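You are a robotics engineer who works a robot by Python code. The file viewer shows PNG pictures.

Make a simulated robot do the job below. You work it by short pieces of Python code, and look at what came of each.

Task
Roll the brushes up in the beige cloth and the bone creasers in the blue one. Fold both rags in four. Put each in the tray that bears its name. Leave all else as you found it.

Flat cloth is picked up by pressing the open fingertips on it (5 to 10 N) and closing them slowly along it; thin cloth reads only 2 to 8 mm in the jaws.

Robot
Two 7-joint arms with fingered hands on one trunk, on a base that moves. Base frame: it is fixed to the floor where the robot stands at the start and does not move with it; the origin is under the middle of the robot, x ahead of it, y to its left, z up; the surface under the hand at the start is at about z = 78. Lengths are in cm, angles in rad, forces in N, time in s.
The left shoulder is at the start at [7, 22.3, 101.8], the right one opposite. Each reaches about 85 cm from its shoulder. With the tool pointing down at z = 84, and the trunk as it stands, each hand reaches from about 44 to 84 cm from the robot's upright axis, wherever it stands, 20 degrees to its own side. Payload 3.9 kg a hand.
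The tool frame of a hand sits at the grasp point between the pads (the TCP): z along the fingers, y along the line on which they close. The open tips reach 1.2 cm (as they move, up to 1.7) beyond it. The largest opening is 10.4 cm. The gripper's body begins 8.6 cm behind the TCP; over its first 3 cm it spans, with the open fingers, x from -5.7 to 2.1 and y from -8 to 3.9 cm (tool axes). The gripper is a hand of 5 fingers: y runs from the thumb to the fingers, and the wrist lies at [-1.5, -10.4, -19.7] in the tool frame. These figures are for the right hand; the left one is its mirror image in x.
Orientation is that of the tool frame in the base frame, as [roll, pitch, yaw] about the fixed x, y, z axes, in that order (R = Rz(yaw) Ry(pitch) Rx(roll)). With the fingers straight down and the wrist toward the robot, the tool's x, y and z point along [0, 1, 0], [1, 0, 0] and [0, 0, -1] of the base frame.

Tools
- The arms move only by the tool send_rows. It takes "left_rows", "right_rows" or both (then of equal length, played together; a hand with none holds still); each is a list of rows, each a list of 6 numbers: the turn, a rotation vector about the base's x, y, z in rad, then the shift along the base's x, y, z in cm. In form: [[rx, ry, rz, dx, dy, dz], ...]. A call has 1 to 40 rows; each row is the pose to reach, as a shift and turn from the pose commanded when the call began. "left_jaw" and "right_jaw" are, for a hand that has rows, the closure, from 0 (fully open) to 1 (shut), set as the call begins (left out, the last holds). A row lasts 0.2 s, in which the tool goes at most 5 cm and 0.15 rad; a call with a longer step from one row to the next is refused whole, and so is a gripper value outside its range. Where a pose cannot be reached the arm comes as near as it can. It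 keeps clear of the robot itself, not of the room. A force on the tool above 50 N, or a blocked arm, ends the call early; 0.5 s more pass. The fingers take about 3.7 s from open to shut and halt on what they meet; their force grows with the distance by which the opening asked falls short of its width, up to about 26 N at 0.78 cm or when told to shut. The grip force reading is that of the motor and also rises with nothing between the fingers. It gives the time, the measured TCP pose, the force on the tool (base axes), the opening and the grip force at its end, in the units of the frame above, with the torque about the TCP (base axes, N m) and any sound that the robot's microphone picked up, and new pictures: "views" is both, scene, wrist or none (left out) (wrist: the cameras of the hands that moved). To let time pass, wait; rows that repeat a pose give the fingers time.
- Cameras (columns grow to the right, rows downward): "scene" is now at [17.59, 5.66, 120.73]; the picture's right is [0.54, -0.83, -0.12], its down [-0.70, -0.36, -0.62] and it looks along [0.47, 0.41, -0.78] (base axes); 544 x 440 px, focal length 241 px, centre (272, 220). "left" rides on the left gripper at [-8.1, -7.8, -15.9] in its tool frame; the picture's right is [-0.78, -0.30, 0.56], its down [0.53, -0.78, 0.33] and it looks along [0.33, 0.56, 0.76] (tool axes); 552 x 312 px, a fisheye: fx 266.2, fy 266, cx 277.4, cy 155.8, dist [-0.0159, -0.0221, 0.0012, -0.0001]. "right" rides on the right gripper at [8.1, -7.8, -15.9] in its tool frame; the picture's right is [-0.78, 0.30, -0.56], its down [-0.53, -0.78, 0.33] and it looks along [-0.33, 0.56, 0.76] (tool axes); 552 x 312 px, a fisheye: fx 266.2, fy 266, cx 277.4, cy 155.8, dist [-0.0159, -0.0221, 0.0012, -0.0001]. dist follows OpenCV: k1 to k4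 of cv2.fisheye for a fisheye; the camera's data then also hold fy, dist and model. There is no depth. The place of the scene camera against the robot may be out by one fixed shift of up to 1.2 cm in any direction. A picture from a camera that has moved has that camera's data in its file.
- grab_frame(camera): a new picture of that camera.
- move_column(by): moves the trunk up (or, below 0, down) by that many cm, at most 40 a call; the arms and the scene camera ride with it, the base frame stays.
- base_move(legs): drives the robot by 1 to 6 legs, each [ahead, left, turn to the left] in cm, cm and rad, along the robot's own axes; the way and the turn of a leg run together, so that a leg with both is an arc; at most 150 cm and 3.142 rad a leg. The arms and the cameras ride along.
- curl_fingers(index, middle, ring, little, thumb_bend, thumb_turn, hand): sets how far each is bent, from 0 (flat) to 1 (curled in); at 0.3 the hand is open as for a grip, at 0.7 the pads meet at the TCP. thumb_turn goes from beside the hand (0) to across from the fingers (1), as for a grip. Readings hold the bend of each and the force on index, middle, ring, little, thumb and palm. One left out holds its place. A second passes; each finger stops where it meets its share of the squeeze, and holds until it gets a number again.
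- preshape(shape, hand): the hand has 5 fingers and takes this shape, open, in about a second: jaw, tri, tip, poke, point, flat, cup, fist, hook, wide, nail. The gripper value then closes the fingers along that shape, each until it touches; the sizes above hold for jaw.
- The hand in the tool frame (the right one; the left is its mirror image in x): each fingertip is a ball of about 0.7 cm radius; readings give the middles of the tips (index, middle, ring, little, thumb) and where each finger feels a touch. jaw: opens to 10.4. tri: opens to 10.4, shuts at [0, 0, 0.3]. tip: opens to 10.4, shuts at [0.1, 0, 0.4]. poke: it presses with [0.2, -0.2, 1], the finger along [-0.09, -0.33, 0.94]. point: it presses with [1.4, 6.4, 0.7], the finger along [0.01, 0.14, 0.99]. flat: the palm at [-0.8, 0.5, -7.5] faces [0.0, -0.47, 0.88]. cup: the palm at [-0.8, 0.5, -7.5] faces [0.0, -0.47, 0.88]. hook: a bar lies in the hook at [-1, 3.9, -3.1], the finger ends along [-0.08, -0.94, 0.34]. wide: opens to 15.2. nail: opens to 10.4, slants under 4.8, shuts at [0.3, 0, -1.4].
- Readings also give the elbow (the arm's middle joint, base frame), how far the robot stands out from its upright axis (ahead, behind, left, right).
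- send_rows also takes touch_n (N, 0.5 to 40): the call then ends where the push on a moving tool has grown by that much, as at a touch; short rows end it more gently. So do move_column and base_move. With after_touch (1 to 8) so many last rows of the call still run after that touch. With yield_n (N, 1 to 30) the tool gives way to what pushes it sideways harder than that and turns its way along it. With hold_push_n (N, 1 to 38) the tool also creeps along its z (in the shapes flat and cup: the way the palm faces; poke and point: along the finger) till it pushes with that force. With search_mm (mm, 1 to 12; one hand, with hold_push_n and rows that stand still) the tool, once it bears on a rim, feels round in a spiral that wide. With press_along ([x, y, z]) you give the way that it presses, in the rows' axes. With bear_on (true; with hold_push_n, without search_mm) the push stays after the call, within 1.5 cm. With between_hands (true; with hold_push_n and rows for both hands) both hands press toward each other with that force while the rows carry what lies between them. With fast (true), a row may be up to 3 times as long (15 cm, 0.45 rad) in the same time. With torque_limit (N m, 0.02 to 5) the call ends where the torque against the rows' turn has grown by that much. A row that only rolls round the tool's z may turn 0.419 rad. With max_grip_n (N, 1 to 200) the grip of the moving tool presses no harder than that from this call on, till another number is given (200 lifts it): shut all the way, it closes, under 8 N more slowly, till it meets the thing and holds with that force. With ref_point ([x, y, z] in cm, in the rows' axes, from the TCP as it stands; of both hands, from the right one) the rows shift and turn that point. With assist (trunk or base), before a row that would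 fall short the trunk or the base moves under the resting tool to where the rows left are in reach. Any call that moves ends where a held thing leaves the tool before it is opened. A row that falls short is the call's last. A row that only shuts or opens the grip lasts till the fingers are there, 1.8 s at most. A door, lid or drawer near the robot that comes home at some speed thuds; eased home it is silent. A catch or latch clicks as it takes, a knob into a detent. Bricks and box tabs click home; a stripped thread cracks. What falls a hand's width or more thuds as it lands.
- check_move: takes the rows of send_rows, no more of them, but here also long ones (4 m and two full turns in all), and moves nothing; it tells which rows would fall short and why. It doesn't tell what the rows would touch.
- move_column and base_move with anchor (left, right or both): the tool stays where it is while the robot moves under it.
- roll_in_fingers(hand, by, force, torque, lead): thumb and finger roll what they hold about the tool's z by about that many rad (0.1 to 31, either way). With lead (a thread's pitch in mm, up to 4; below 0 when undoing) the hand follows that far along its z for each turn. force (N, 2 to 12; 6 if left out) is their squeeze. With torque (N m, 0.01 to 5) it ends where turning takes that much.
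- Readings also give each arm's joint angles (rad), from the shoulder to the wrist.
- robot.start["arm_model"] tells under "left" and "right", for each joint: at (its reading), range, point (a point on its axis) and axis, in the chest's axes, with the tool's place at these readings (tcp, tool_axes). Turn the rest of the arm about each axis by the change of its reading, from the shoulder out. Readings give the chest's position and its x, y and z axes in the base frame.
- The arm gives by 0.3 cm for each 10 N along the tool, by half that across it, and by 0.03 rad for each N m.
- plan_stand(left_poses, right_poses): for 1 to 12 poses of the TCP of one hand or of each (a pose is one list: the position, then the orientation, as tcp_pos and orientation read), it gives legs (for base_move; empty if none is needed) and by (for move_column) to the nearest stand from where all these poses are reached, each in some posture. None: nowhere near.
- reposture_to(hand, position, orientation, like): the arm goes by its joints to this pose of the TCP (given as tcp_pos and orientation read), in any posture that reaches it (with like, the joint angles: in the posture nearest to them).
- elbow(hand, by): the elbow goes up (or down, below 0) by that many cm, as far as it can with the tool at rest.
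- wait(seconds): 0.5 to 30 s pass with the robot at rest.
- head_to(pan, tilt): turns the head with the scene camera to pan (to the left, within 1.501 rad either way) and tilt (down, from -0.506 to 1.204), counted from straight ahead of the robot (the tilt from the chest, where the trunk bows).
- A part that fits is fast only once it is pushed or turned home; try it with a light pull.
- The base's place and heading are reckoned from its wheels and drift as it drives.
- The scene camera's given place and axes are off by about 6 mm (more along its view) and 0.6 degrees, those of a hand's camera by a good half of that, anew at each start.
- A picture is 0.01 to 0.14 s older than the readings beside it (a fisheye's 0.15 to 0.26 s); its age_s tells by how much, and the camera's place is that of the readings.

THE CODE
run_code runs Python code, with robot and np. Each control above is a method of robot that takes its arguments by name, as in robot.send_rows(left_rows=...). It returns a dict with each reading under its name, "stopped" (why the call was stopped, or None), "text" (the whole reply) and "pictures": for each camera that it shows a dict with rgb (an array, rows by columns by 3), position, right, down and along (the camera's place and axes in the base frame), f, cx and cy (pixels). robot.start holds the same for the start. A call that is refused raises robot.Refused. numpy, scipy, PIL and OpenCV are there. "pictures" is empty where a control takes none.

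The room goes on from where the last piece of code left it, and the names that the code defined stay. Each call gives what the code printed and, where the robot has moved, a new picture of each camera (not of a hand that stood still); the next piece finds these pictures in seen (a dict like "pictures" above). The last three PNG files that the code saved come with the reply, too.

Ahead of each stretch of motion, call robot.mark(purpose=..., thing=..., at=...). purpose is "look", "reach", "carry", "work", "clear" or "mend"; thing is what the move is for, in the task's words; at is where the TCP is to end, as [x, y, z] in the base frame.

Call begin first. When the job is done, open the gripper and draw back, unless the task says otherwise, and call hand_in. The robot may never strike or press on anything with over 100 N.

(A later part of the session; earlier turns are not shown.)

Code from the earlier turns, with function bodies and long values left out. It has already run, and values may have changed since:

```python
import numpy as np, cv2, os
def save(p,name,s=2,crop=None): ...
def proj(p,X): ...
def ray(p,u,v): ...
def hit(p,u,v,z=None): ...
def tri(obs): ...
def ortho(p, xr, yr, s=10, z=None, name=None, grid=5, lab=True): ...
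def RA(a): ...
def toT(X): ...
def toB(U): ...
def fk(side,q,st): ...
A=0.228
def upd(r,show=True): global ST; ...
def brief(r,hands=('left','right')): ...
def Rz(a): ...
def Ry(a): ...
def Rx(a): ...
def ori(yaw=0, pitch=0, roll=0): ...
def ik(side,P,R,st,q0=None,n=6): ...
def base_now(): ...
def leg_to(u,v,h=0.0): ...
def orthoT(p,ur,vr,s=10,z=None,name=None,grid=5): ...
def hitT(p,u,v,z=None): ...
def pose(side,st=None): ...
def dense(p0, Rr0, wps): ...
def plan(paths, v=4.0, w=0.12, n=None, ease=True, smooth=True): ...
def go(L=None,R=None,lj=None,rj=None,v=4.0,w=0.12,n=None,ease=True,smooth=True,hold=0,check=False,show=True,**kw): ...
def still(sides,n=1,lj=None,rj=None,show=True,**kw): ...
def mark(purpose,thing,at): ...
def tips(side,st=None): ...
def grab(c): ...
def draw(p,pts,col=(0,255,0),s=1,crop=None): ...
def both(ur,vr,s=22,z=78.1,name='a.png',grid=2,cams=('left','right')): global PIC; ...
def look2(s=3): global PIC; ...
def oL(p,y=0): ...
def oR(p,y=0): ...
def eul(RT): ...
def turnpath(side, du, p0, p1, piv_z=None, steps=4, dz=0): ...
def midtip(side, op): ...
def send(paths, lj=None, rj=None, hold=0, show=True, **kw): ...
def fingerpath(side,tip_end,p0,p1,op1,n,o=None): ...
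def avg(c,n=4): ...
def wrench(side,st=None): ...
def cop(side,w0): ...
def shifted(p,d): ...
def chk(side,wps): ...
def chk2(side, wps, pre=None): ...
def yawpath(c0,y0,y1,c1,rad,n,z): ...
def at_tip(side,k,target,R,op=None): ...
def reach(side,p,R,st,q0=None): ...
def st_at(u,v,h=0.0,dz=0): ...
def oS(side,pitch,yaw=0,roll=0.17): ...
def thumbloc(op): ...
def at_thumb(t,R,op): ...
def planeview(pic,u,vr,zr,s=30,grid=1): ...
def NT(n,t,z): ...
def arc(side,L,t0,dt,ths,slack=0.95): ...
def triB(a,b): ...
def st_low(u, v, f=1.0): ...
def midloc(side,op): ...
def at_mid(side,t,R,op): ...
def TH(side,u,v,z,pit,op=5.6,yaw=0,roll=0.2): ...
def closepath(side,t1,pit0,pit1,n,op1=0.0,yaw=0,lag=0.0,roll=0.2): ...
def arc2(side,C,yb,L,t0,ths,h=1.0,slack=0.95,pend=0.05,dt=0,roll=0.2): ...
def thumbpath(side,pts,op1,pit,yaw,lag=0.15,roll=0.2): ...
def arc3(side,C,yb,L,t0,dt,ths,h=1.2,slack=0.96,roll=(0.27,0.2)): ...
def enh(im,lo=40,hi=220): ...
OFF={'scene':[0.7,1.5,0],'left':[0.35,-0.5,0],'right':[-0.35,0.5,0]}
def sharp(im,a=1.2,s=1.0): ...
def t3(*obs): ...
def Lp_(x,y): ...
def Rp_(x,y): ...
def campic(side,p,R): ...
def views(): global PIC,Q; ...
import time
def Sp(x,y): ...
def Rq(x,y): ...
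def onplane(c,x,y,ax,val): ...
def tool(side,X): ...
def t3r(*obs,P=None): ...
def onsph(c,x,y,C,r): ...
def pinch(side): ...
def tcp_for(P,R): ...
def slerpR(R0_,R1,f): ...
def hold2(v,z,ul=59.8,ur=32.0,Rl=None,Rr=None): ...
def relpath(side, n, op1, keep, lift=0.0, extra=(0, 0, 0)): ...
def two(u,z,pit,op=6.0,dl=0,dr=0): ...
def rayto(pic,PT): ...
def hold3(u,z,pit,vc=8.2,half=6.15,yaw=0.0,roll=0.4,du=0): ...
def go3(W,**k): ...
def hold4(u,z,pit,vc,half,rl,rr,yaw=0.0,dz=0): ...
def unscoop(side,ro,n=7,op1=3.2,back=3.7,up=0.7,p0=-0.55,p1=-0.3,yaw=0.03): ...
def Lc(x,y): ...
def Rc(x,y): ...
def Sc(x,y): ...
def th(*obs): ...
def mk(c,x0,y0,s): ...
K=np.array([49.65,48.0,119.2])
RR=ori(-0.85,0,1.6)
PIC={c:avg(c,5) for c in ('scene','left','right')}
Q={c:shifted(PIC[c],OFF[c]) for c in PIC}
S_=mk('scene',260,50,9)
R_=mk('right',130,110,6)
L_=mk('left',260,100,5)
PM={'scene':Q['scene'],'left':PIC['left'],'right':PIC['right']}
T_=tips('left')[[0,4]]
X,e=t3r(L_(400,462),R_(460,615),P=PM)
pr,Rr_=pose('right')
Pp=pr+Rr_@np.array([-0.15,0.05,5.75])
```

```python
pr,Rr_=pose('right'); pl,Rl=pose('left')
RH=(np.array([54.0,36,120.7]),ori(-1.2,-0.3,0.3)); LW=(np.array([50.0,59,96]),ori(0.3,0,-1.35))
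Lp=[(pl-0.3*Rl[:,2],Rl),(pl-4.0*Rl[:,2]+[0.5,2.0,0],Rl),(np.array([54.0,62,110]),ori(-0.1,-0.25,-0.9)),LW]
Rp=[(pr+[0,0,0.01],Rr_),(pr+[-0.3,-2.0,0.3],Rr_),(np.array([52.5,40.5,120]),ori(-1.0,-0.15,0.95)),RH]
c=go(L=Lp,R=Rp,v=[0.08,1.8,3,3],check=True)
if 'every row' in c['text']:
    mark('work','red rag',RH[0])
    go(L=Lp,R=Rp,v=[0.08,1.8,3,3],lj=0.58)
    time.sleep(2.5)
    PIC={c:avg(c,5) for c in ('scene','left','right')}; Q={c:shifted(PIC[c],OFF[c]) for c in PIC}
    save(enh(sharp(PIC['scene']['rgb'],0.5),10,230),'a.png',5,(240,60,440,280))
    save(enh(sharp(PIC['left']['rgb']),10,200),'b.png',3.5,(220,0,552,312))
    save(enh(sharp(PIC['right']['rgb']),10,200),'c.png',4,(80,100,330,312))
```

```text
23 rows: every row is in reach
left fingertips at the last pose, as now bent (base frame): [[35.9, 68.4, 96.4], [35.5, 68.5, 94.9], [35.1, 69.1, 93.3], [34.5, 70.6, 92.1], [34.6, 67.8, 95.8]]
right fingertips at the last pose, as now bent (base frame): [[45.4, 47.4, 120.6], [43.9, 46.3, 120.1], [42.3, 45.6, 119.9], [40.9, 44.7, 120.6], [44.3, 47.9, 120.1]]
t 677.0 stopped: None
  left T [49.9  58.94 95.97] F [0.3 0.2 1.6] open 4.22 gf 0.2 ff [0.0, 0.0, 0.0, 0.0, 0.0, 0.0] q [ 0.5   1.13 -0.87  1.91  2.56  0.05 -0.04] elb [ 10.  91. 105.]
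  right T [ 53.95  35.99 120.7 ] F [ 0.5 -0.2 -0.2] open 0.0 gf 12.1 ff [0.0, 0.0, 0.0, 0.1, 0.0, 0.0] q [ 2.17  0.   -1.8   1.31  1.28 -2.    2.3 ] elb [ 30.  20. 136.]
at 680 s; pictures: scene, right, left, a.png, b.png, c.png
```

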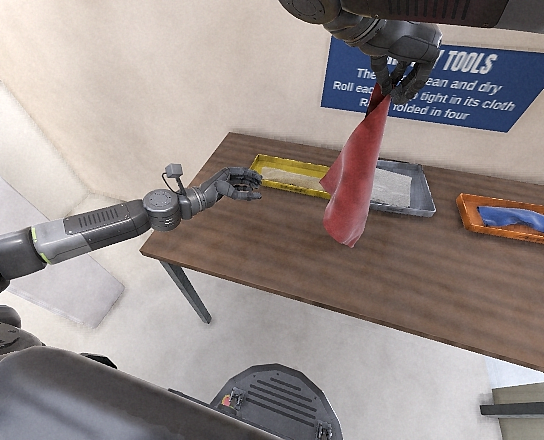

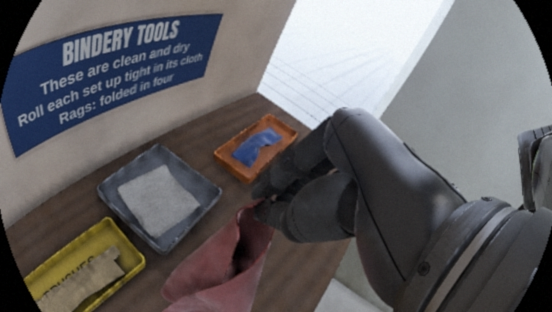

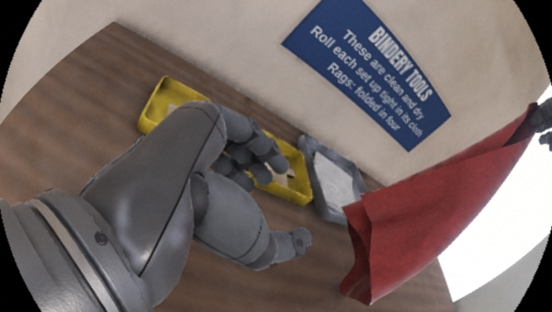

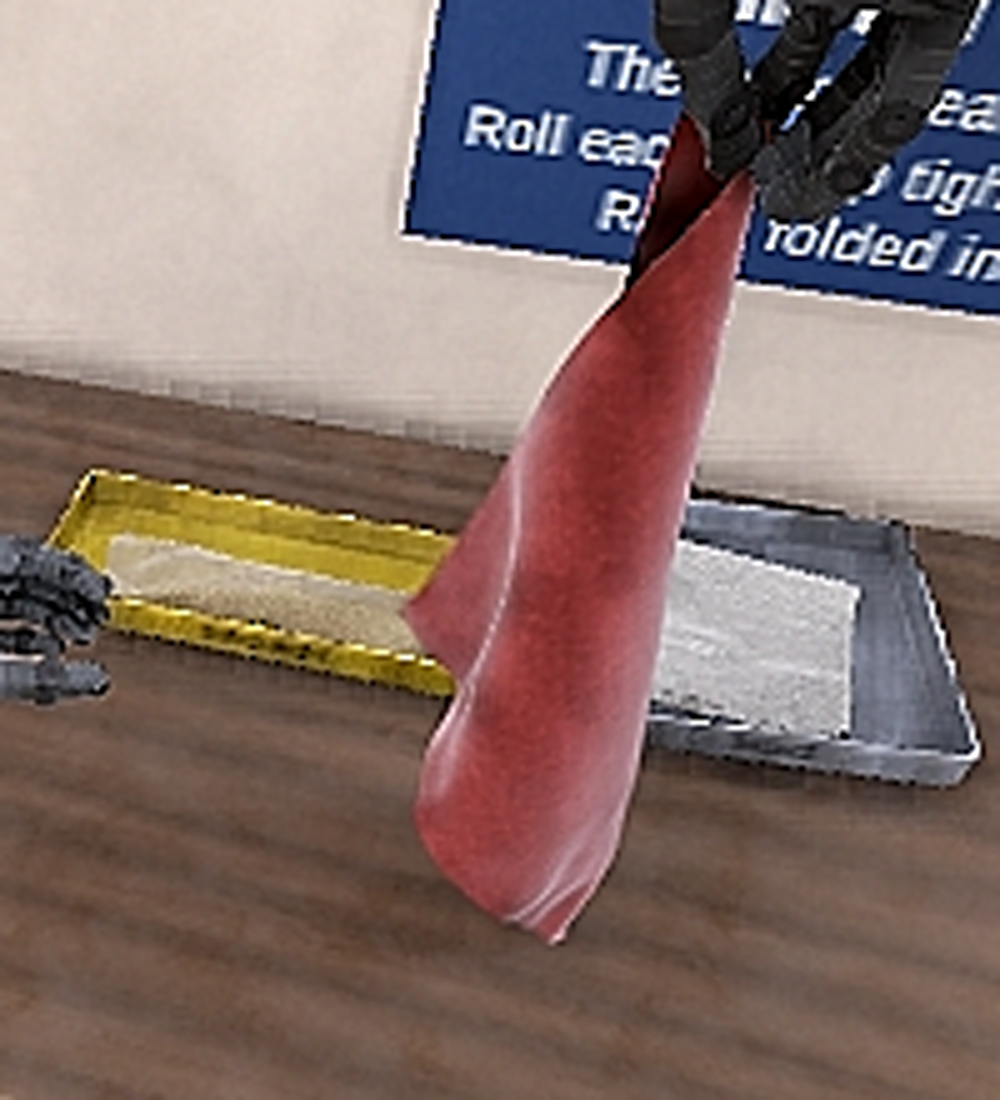

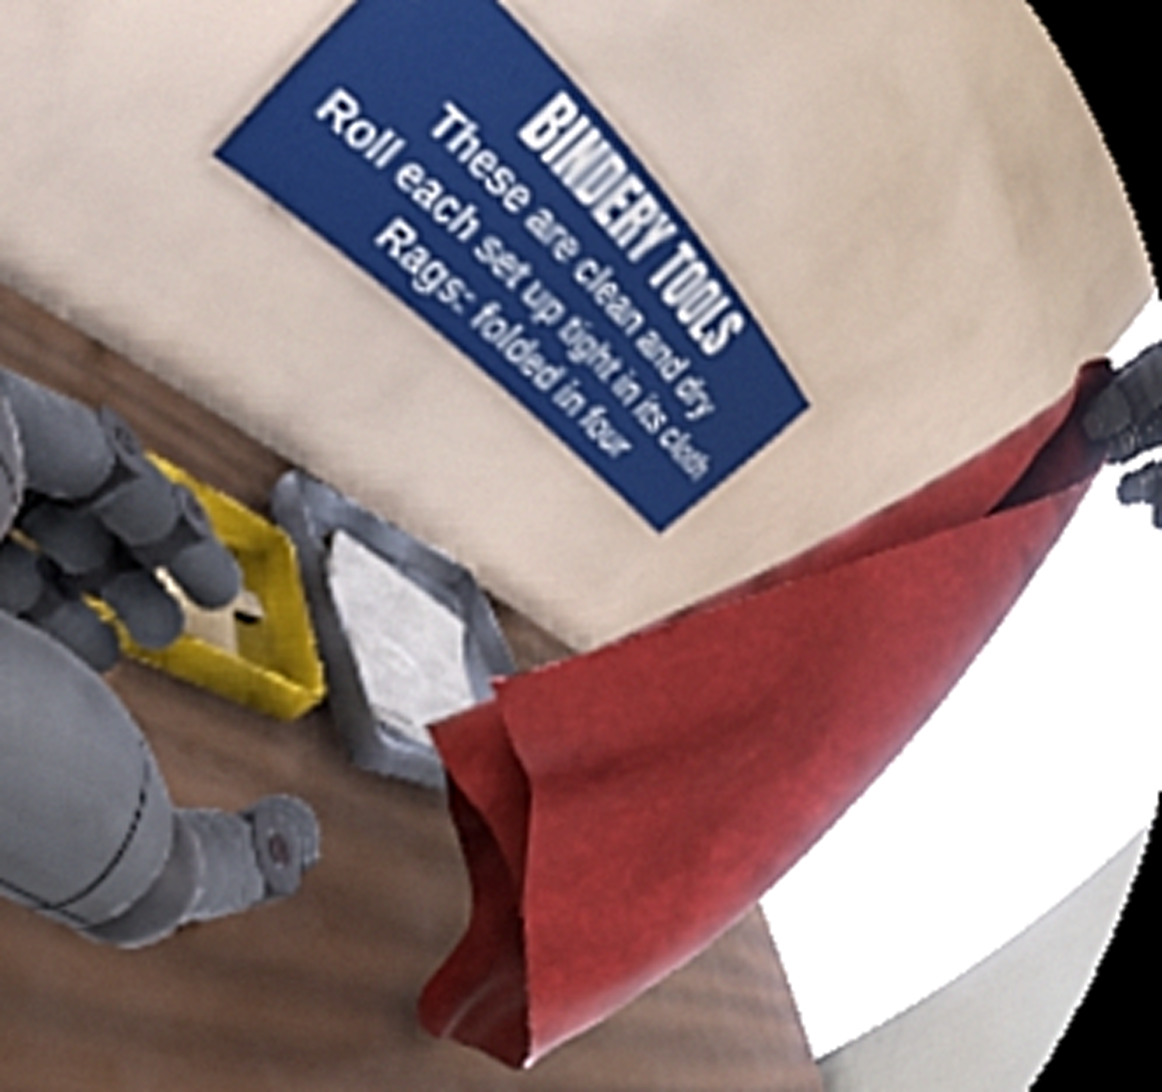

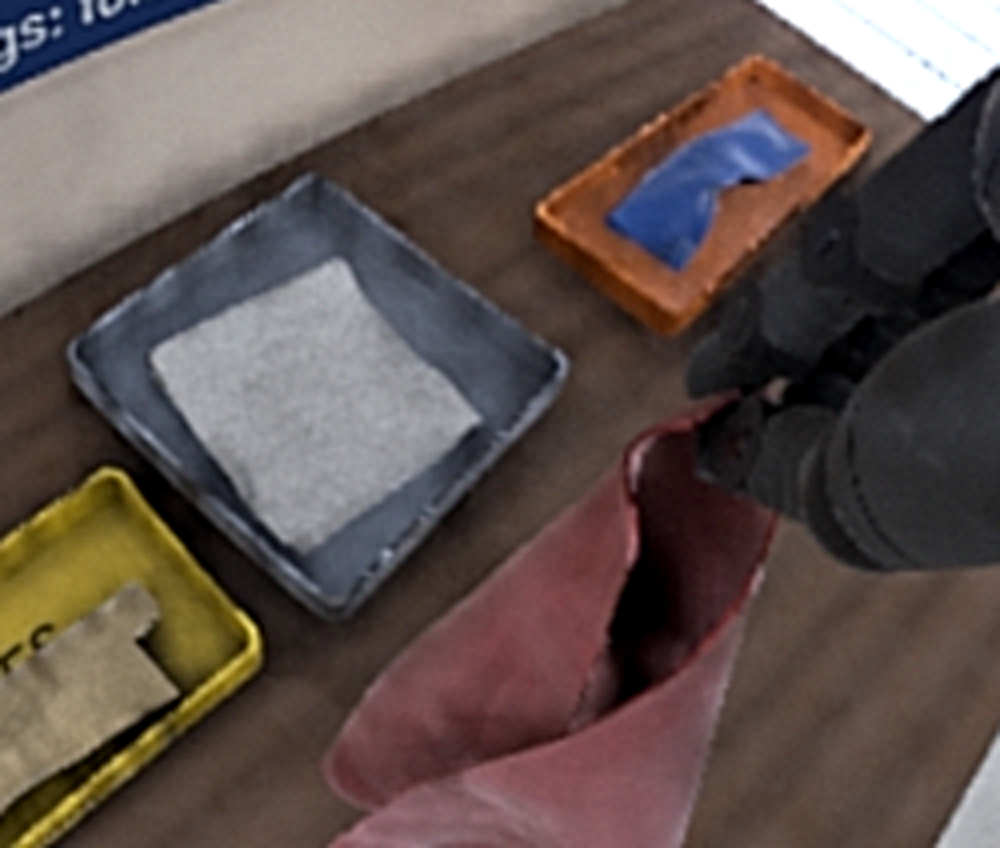

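```python
S_=mk('scene',240,60,5); L_=mk('left',220,0,3.5); R_=mk('right',80,100,4)
PM={'scene':Q['scene'],'left':PIC['left'],'right':PIC['right']}
pp=pinch('right')
for nm,o in dict(Y=(L_(497,680),S_(405,612)),Y2=(L_(428,728),S_(405,612)),kink=(L_(533,785),S_(457,680)),near=(L_(527,1065),S_(430,850)),near2=(L_(527,1065),S_(510,920)),low=(L_(420,1020),S_(555,942)),farv=(L_(428,728),R_(325,775))).items():
    X,e=t3r(*o,P=PM); print(nm,X,e,np.linalg.norm(X-pp).round(1),((proj(PIC['right'],toB(X))-[80,100])*4).round(0))
for r_ in (28.5,29.5,30.5):
    o=toT(PIC['left']['position']); d=toT(ray(PIC['left'],*L_(497,680)[1:])); b=(o-pp)@d; q=b*b-((o-pp)@(o-pp)-r_**2); X=o+d*(-b+np.sqrt(q)); print(r_,X.round(1),((proj(Q['scene'],toB(X))-[240,60])*5).round(0))
save(enh(sharp(PIC['left']['rgb']),10,170),'b.png',8,(325,160,445,312))
save(enh(sharp(PIC['right']['rgb']),10,200),'c.png',7,(140,190,300,312))
```

```text
Y [57.73 43.89 95.25] [0.19 0.19] 26.6 [316. 842.]
Y2 [58.61 43.91 92.8 ] [1.09 1.09] 29.1 [300. 838.]
kink [55.1 40.5 93.7] [0.17 0.17] 27.1 [427. 843.]
near [45.45 40.03 90.62] [0.46 0.46] 31.3 [614. 998.]
near2 [45.95 35.21 87.26] [0.35 0.35] 34.1 [650. 921.]
low [51.06 31.59 79.6 ] [0.53 0.53] 41.1 [574. 832.]
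farv [60.34 40.68 90.05] [0.03 0.03] 31.3 [324. 774.]
28.5 [61.6 38.9 93.1] [500. 608.]
29.5 [62.9 37.2 92.3] [531. 610.]
30.5 [64.1 35.7 91.6] [557. 612.]
at 680 s; pictures: b.png, c.png
```

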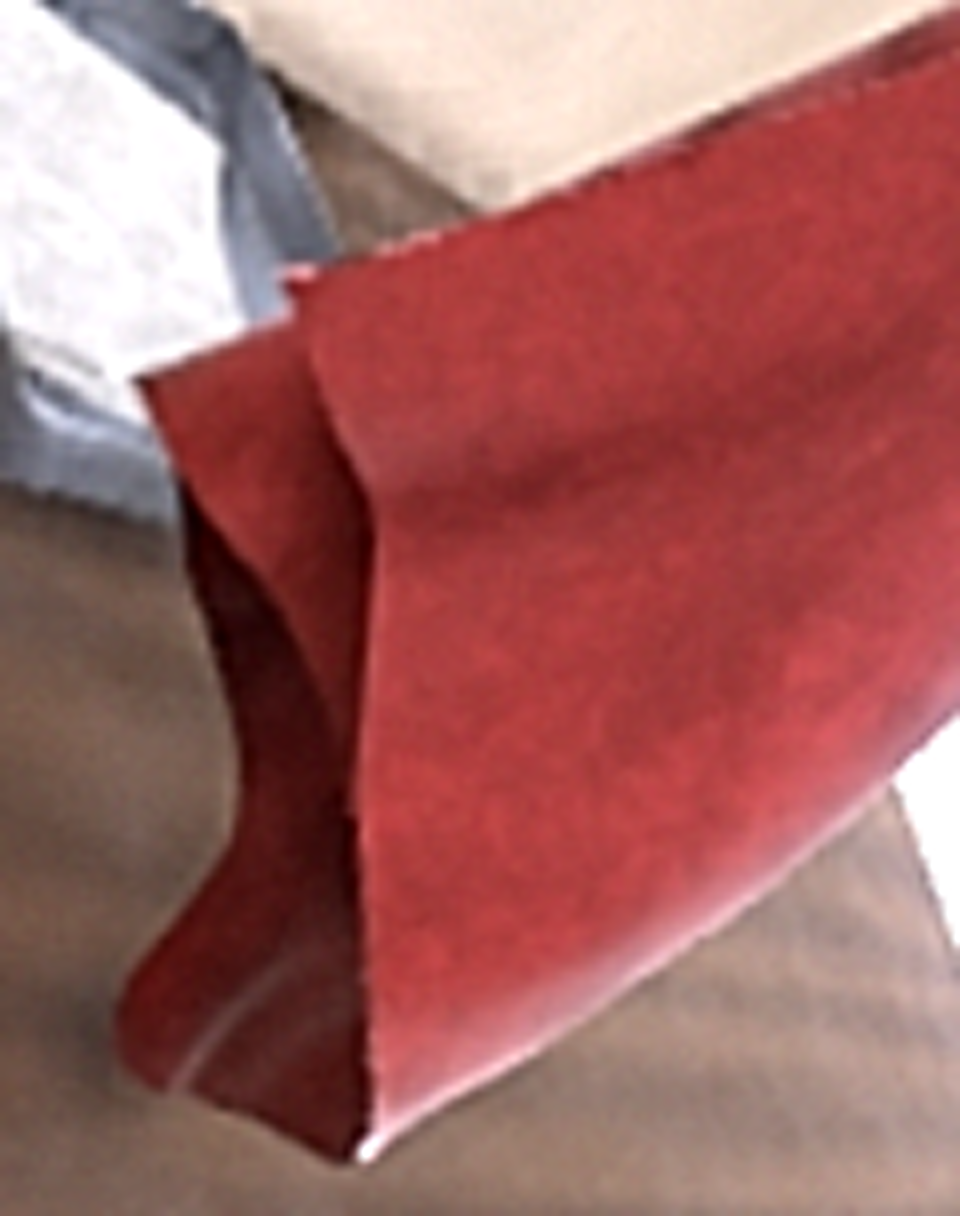

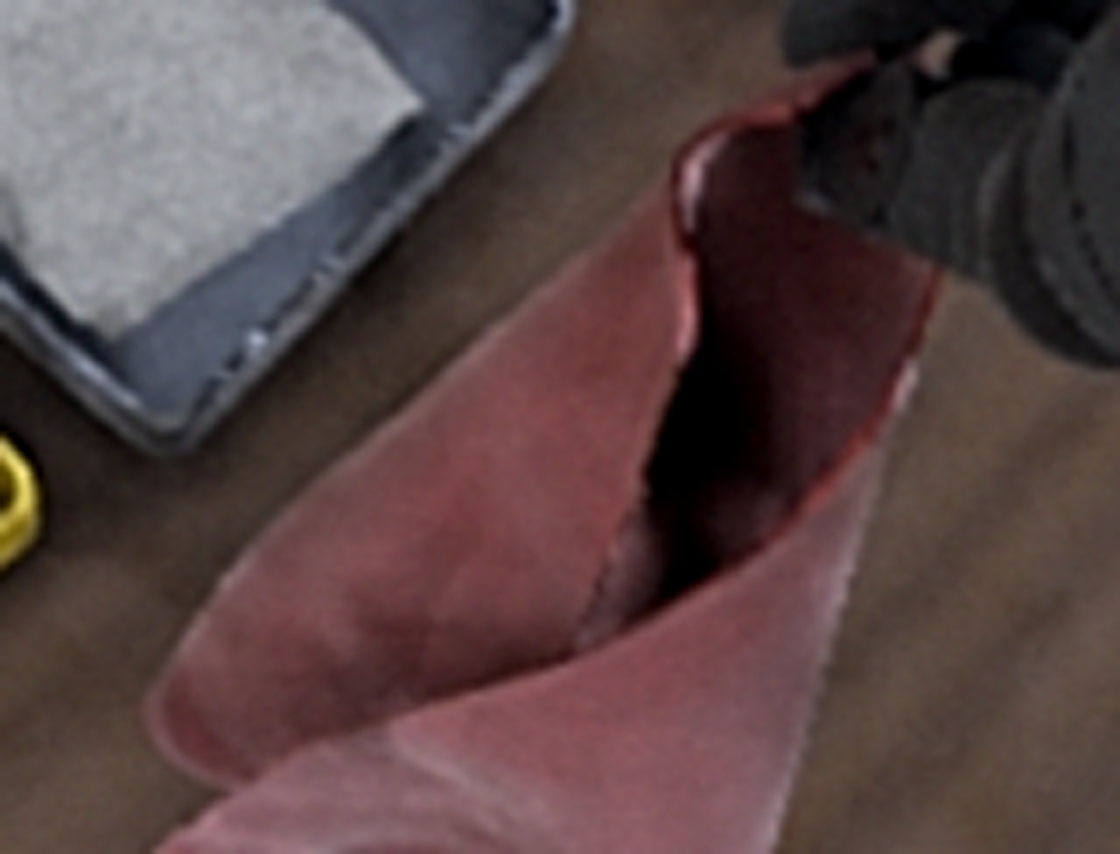

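```python
RL=ori(-0.3,0,-1.45); Py=np.array([56.7,42.5,96.2])
Lp=[(Py-10.5*RL[:,2]+[-2.5,0.7,0],ori(-0.05,0,-1.4)),(Py-6.0*RL[:,2],RL)]
c=go(L=Lp+[(Py,RL)],check=True)
if 'every row' in c['text']:
    mark('reach','red rag',Py)
    go(L=Lp,v=[2.0,1.4],w=0.1,max_grip_n=12)
    time.sleep(0.5)
    PIC={c:avg(c,5) for c in ('scene','left','right')}; Q={c:shifted(PIC[c],OFF[c]) for c in PIC}
    save(enh(sharp(PIC['scene']['rgb'],0.5),10,230),'a.png',9,(270,140,380,255))
    save(enh(sharp(PIC['left']['rgb']),10,190),'b.png',5,(230,110,460,312))
    save(enh(sharp(PIC['right']['rgb']),10,200),'c.png',5,(80,170,300,312))
```

```text
8 rows: every row is in reach
left fingertips at the last pose, as now bent (base frame): [[48.5, 53.5, 96.8], [48.6, 53.7, 95.1], [48.7, 54.3, 93.6], [48.9, 55.7, 92.2], [42.7, 54.1, 96.2]]
t 682.8 stopped: None
  left T [58.54 48.28 97.  ] F [0.6 0.1 1.7] open 4.22 gf 0.0 ff [0.0, 0.0, 0.1, 0.0, 0.0, 0.0] q [ 0.93  0.54 -0.9   1.03  2.46 -0.9  -0.1 ] elb [ 25.  78. 102.]
at 683 s; pictures: scene, left, a.png, b.png, c.png
```

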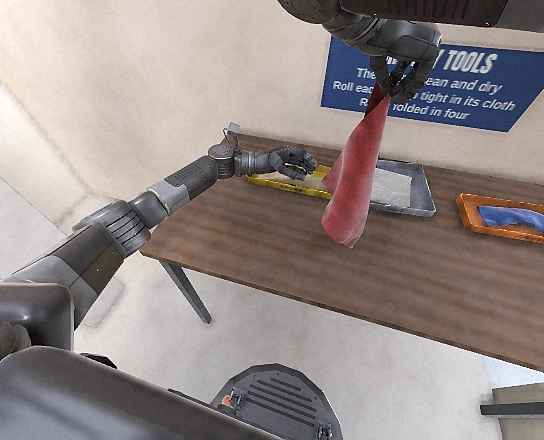

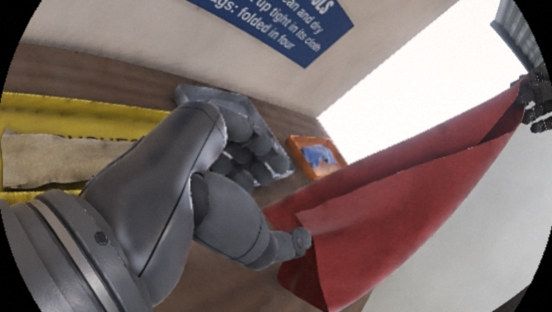

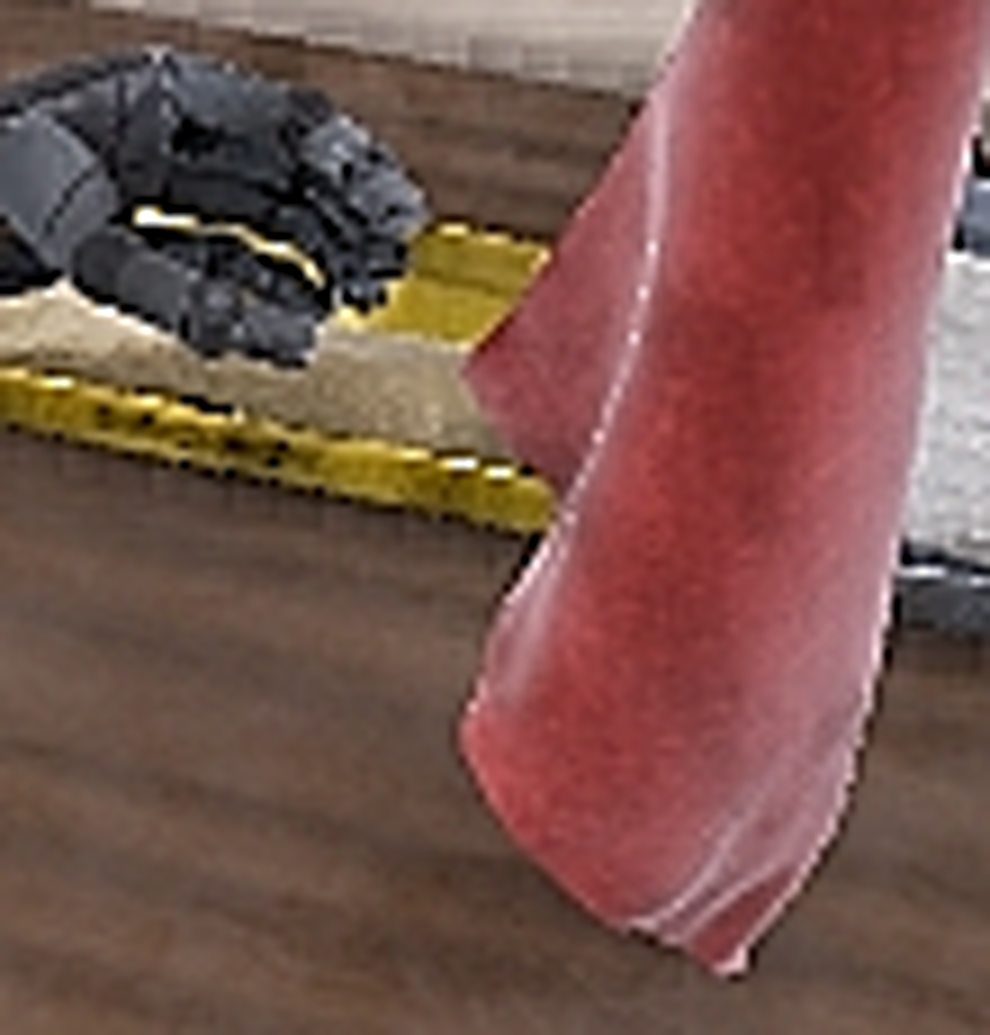

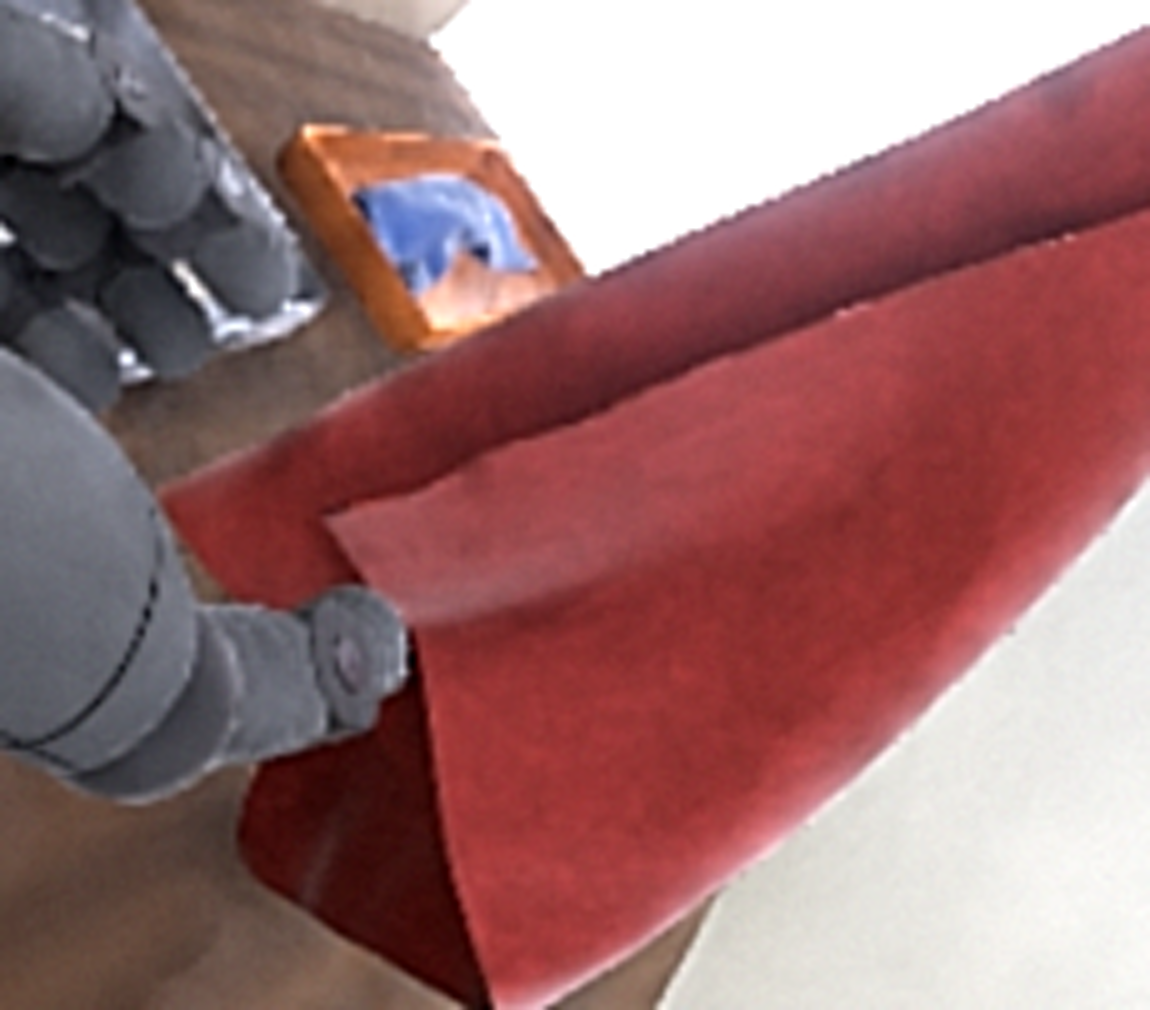

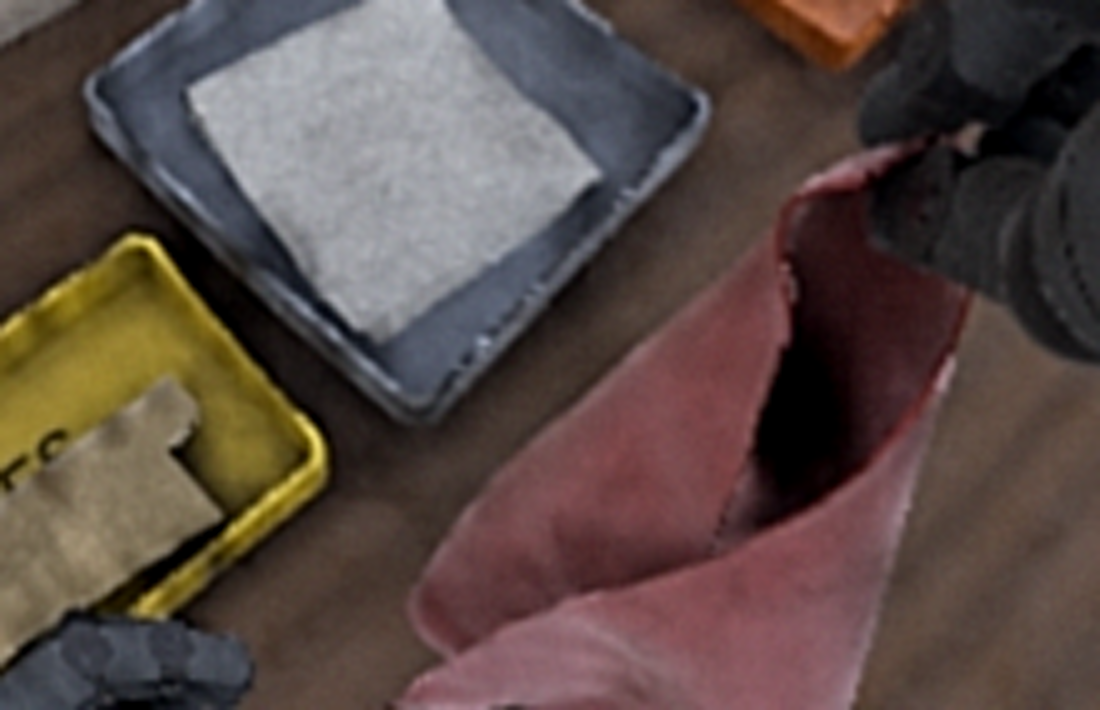

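```python
S_=mk('scene',270,140,9); L_=mk('left',230,110,5); R_=mk('right',80,170,5)
PM={'scene':Q['scene'],'left':PIC['left'],'right':PIC['right']}
for nm,o in dict(Y=(L_(325,515),S_(463,372)),kink=(L_(418,628),S_(560,500)),farv=(L_(160,497),R_(410,605))).items():
    X,e=t3r(*o,P=PM); print(nm,X,e,tool('left',X),np.linalg.norm(X-pp).round(1))
print('thumb',t3r(L_(360,635),S_(280,330),P=PM),tips('left')[4].round(2)); print('index',t3r(L_(250,270),S_(395,205),P=PM),tips('left')[0].round(2))
print(((proj(Q['scene'],tips('left')@RA(A).T)-[270,140])*9).round(0),((proj(PIC['left'],tips('left')@RA(A).T)-[230,110])*5).round(0))
```

```text
Y [57.98 43.78 95.24] [0.04 0.04] [1.21 0.79 4.64] 26.6
kink [55.3  40.22 93.72] [0.16 0.16] [ 2.21 -0.73  8.99] 27.0
farv [60.76 40.18 89.73] [0.07 0.07] [6.37 4.49 7.91] 31.7
thumb (array([55.63, 48.83, 97.58]), array([0.12, 0.12])) [55.63 48.87 96.97]
index (array([61.46, 46.82, 97.96]), array([0.02, 0.02])) [61.14 46.97 97.54]
[[382. 218.]
 [369. 260.]
 [344. 292.]
 [307. 308.]
 [275. 339.]] [[234. 302.]
 [148. 353.]
 [ 60. 395.]
 [-54. 412.]
 [320. 660.]]
at 683 s; pictures: none, as the robot has not moved
```

```python
pl,Rl=pose('left'); Py=pl+Rl@np.array([0.3,0.05,6.1])
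go(L=[(Py,RL)],v=1.3,show=False)
still(['left'],9,lj=1,max_grip_n=12)
views()
save(enh(sharp(PIC['scene']['rgb'],0.5),10,230),'a.png',9,(270,140,380,255))
save(enh(sharp(PIC['left']['rgb']),10,190),'b.png',6,(200,120,400,290))
print(np.linalg.norm(pinch('left')-pinch('right')))
```

```text
t 688.6 stopped: None
  left T [56.83 42.4  95.95] F [0.6 0.3 1.6] open 0.0 gf 11.6 ff [0.0, 0.1, 0.1, 0.0, 0.0, 0.1] q [ 0.9   0.5  -0.96  1.14  2.43 -0.74 -0.07] elb [ 25.  77. 100.]
25.36036368074649
at 689 s; pictures: scene, left, a.png, b.png
```

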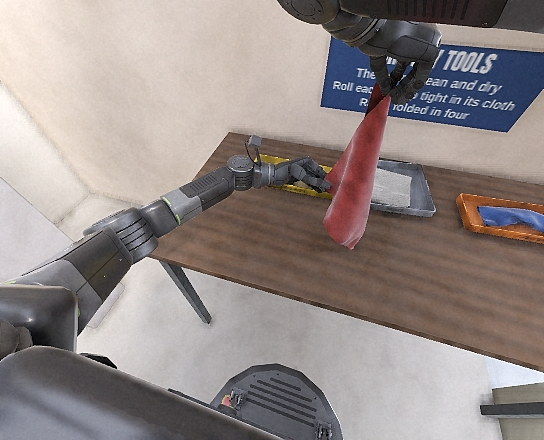

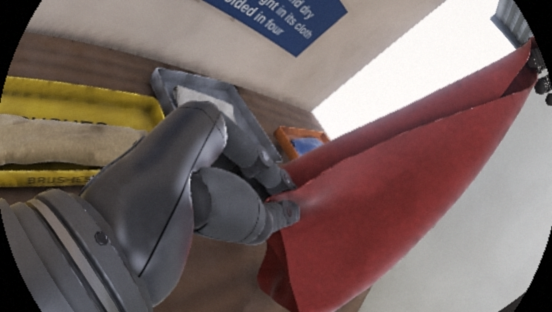

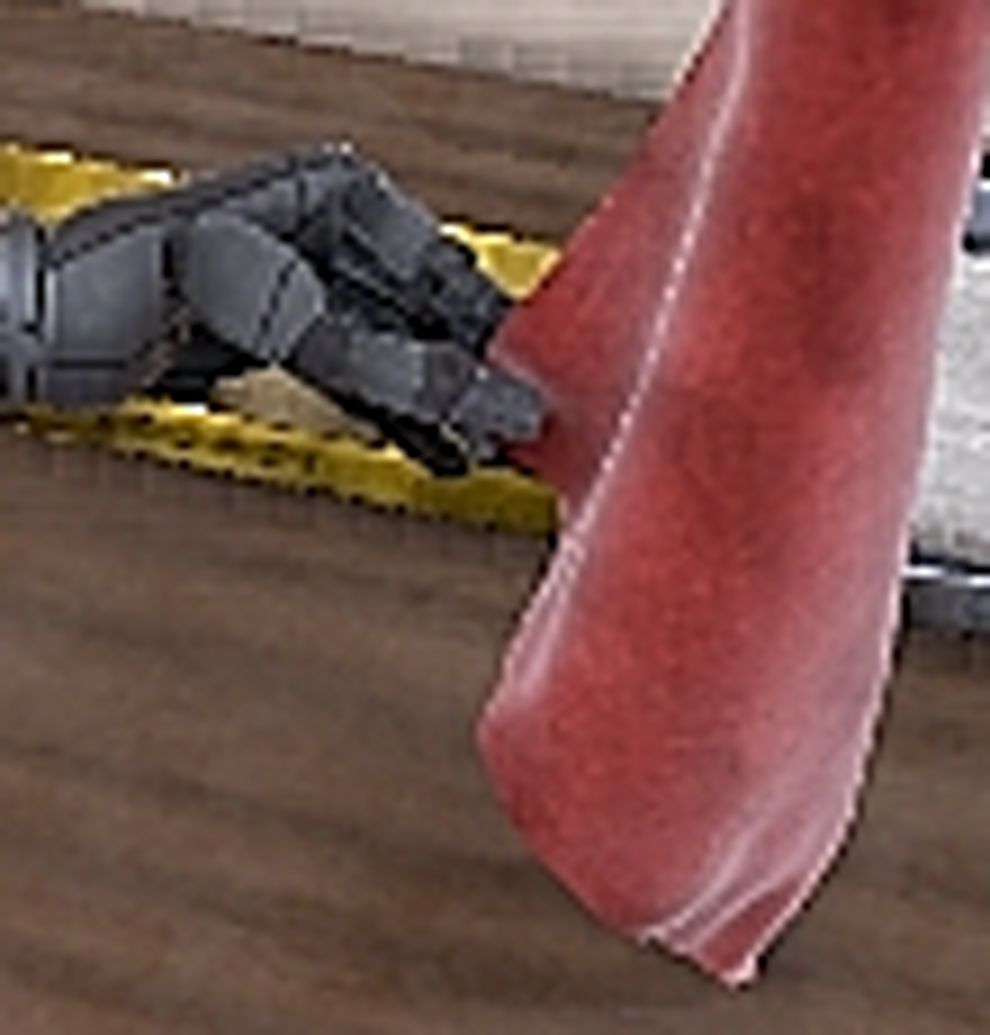

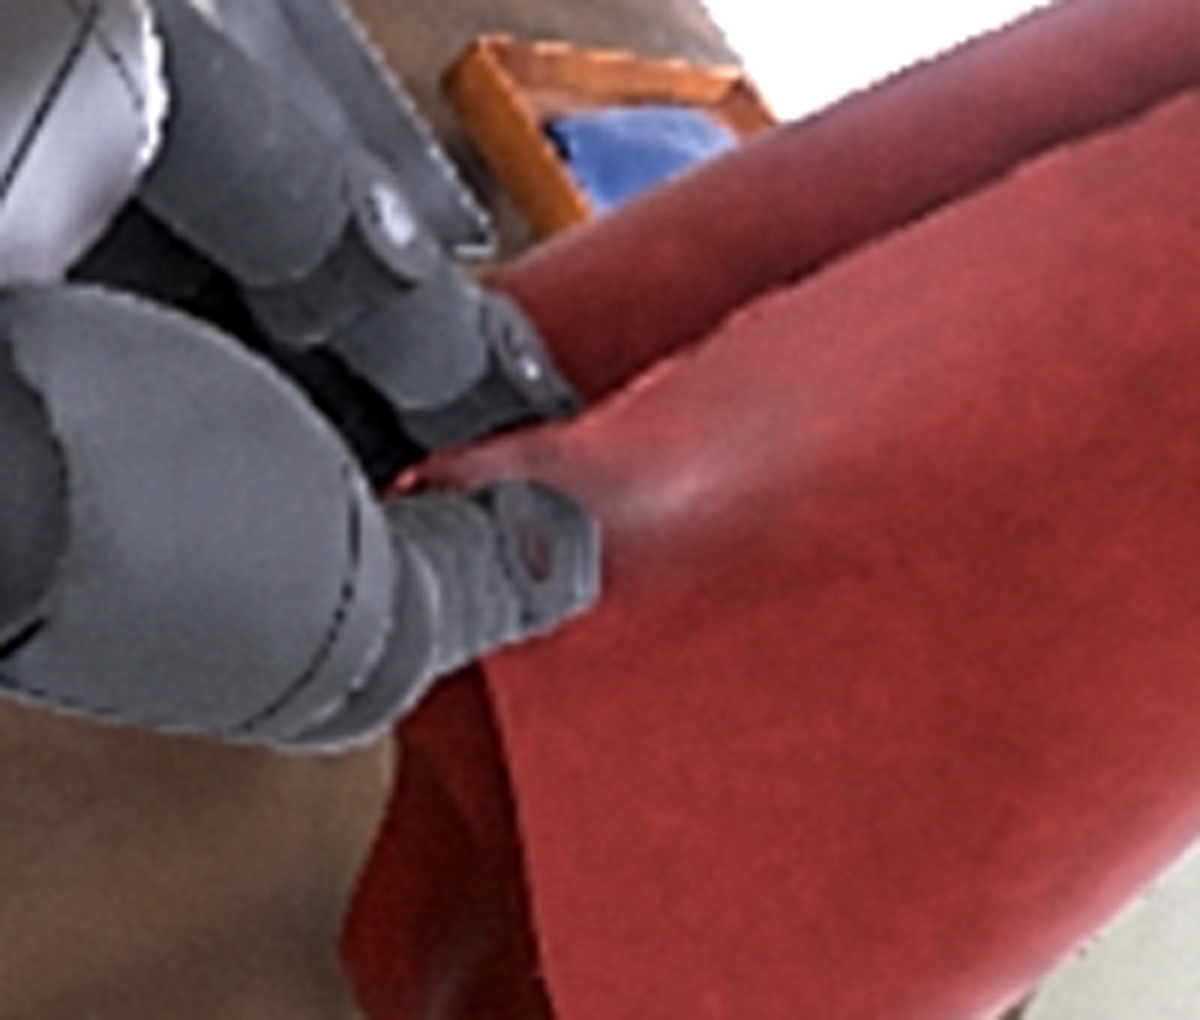

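```python
mark('work','red rag',(33.4,15,110.5))
r=robot.base_move(legs=[leg_to(-6.0,40)]); upd(r,False); print(r['stopped'],base_now(),pinch('left').round(1),pinch('right').round(1))
def spreadpath(S=26.2,vend=15.0,zend=110.8,yawr=-0.8):
    pr0=pinch('right'); pl0=pinch('left'); Rl0=pose('left')[1]; Rr0=pose('right')[1]
    RlA=ori(0.35,-0.15,-0.7); RrA=ori(yawr,-0.1,0.25)
    Pr=[(50.5,32.5,120.6),(54.5,27.5,119.8),(58.0,21.0,116.0),(33.4+S,vend,zend)]
    D=[(-0.22,0.52,-0.82),(-0.58,0.62,-0.52),(-0.90,0.36,-0.24),(-1,0.0,0)]
    Ds=[25.2,25.3,25.7,S]; F=[0.25,0.55,0.82,1.0]; Lp=[];Rp=[]
    for P,d,s,f in zip(Pr,D,Ds,F):
        d=np.array(d)/np.linalg.norm(d); Rl=slerpR(Rl0,RlA,f); Rr=slerpR(Rr0,RrA,f)
        Rp.append((tcp_for(P,Rr),Rr)); Lp.append((tcp_for(np.array(P)+d*s,Rl),Rl))
    return Lp,Rp
Lp,Rp=spreadpath(); print([l[0].round(1) for l in Lp])
c=go(L=Lp,R=Rp,v=2.0,check=True)
rows=plan({'left':Lp,'right':Rp},2.0,0.12)
print([round(float(np.linalg.norm(pose('left')[0]+toT(a[3:])-pose('right')[0]-toT(b[3:]))),1) for a,b in zip(rows['left'],rows['right'])])
```

```text
None (array([-5.65649115, 40.12700597]), 0.00899999999999998) [50.8 42.2 95.9] [ 48.2  36.1 120.4]
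[array([ 45.,  46., 100.]), array([ 39.7,  43.6, 106.8]), array([ 34.8,  30.5, 110.1]), array([ 33.3,  15.2, 111.1])]
28 rows: every row is in reach
left fingertips at the last pose, as now bent (base frame): [[29.6, 21.9, 111.1], [28.8, 22.9, 110.1], [28.1, 24.1, 109.3], [27.2, 26.0, 109.3], [28.5, 21.7, 110.6]]
right fingertips at the last pose, as now bent (base frame): [[55.5, 28.5, 110.9], [54.4, 27.0, 110.6], [53.2, 25.7, 110.4], [52.3, 24.3, 111.2], [54.2, 28.5, 110.8]]
[25.7, 25.6, 25.5, 25.5, 25.5, 25.5, 25.3, 25.1, 25.0, 25.2, 25.6, 25.9, 26.0, 26.0, 26.0, 25.9, 25.9, 25.8, 25.8, 25.8, 25.8, 25.9, 26.0, 26.0, 26.1, 26.2, 26.2, 26.2]
at 691 s; pictures: scene, right, left
```

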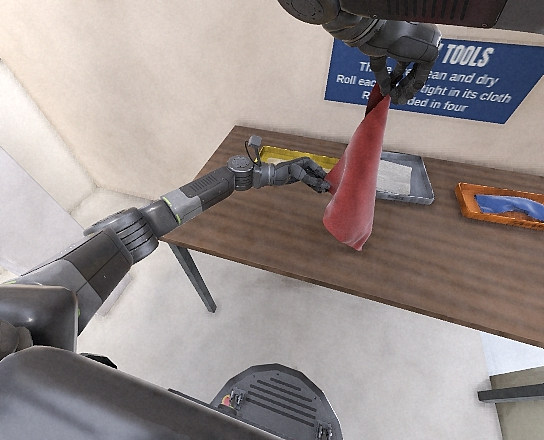

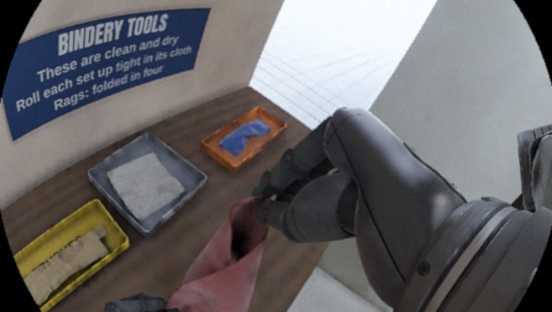

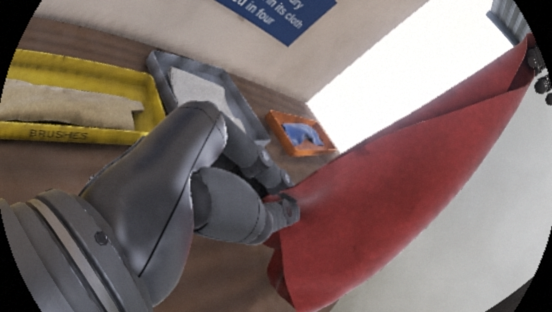

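```python
def spreadpath(S=24.3,vend=15.0,zend=111.5,yawr=-0.8):
    Rl0=pose('left')[1]; Rr0=pose('right')[1]
    RlA=ori(0.35,-0.15,-0.7); RrA=ori(yawr,-0.1,0.25)
    Pr=[(50.5,32.5,120.5),(54.0,27.5,119.6),(57.0,21.0,116.0),(33.6+S,vend,zend)]
    D=[(-0.22,0.48,-0.85),(-0.58,0.58,-0.55),(-0.90,0.34,-0.25),(-1,0.0,0)]
    Ds=[24.4,24.0,24.0,S]; F=[0.25,0.55,0.82,1.0]; Lp=[];Rp=[]
    for P,d,s,f in zip(Pr,D,Ds,F):
        d=np.array(d)/np.linalg.norm(d); Rl=slerpR(Rl0,RlA,f); Rr=slerpR(Rr0,RrA,f)
        Rp.append((tcp_for(P,Rr),Rr)); Lp.append((tcp_for(np.array(P)+d*s,Rl),Rl))
    return Lp,Rp
Lp,Rp=spreadpath()
c=go(L=Lp,R=Rp,v=2.0,check=True)
rows=plan({'left':Lp,'right':Rp},2.0,0.12)
print([round(float(np.linalg.norm(pose('left')[0]+toT(a[3:])-pose('right')[0]-toT(b[3:]))),1) for a,b in zip(rows['left'],rows['right'])])
if 'every row' in c['text']:
    go(L=Lp,R=Rp,v=2.0); time.sleep(1.5); views(); print(pinch('left'),pinch('right'))
    save(PIC['scene'],'a.png',3,crop=(240,40,544,340))
```

```text
27 rows: every row is in reach
left fingertips at the last pose, as now bent (base frame): [[29.8, 22.0, 111.8], [29.0, 22.9, 110.8], [28.3, 24.2, 110.0], [27.4, 26.0, 110.0], [28.7, 21.8, 111.3]]
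right fingertips at the last pose, as now bent (base frame): [[53.9, 28.1, 111.6], [52.7, 26.6, 111.3], [51.6, 25.3, 111.1], [50.7, 23.9, 111.9], [52.6, 28.1, 111.5]]
[25.5, 25.3, 25.0, 24.9, 24.7, 24.6, 24.4, 24.1, 24.0, 24.1, 24.4, 24.5, 24.5, 24.4, 24.3, 24.2, 24.1, 24.1, 24.0, 24.1, 24.1, 24.2, 24.2, 24.3, 24.3, 24.3, 24.3]
t 702.2 stopped: None
  left T [ 33.49  15.08 111.75] F [0.2 0.3 0.9] open 0.0 gf 12.2 ff [0.0, 0.1, 0.0, 0.1, 0.0, 0.0] q [ 1.78 -0.23 -1.51  1.73  0.72 -1.65  2.47] elb [ 27.  53. 124.]
  right T [ 57.82  14.95 111.81] F [ 0.5 -0.8  0.1] open 0.0 gf 11.8 ff [0.1, 0.0, 0.1, 0.1, 0.0, 0.0] q [ 2.07  0.62 -1.95  1.45  1.18 -1.32  1.75] elb [ 21.   0. 130.]
[ 33.59876315  14.88290013 111.48506909] [ 57.90196388  14.98538846 111.47290679]
at 703 s; pictures: scene, right, left, a.png
```

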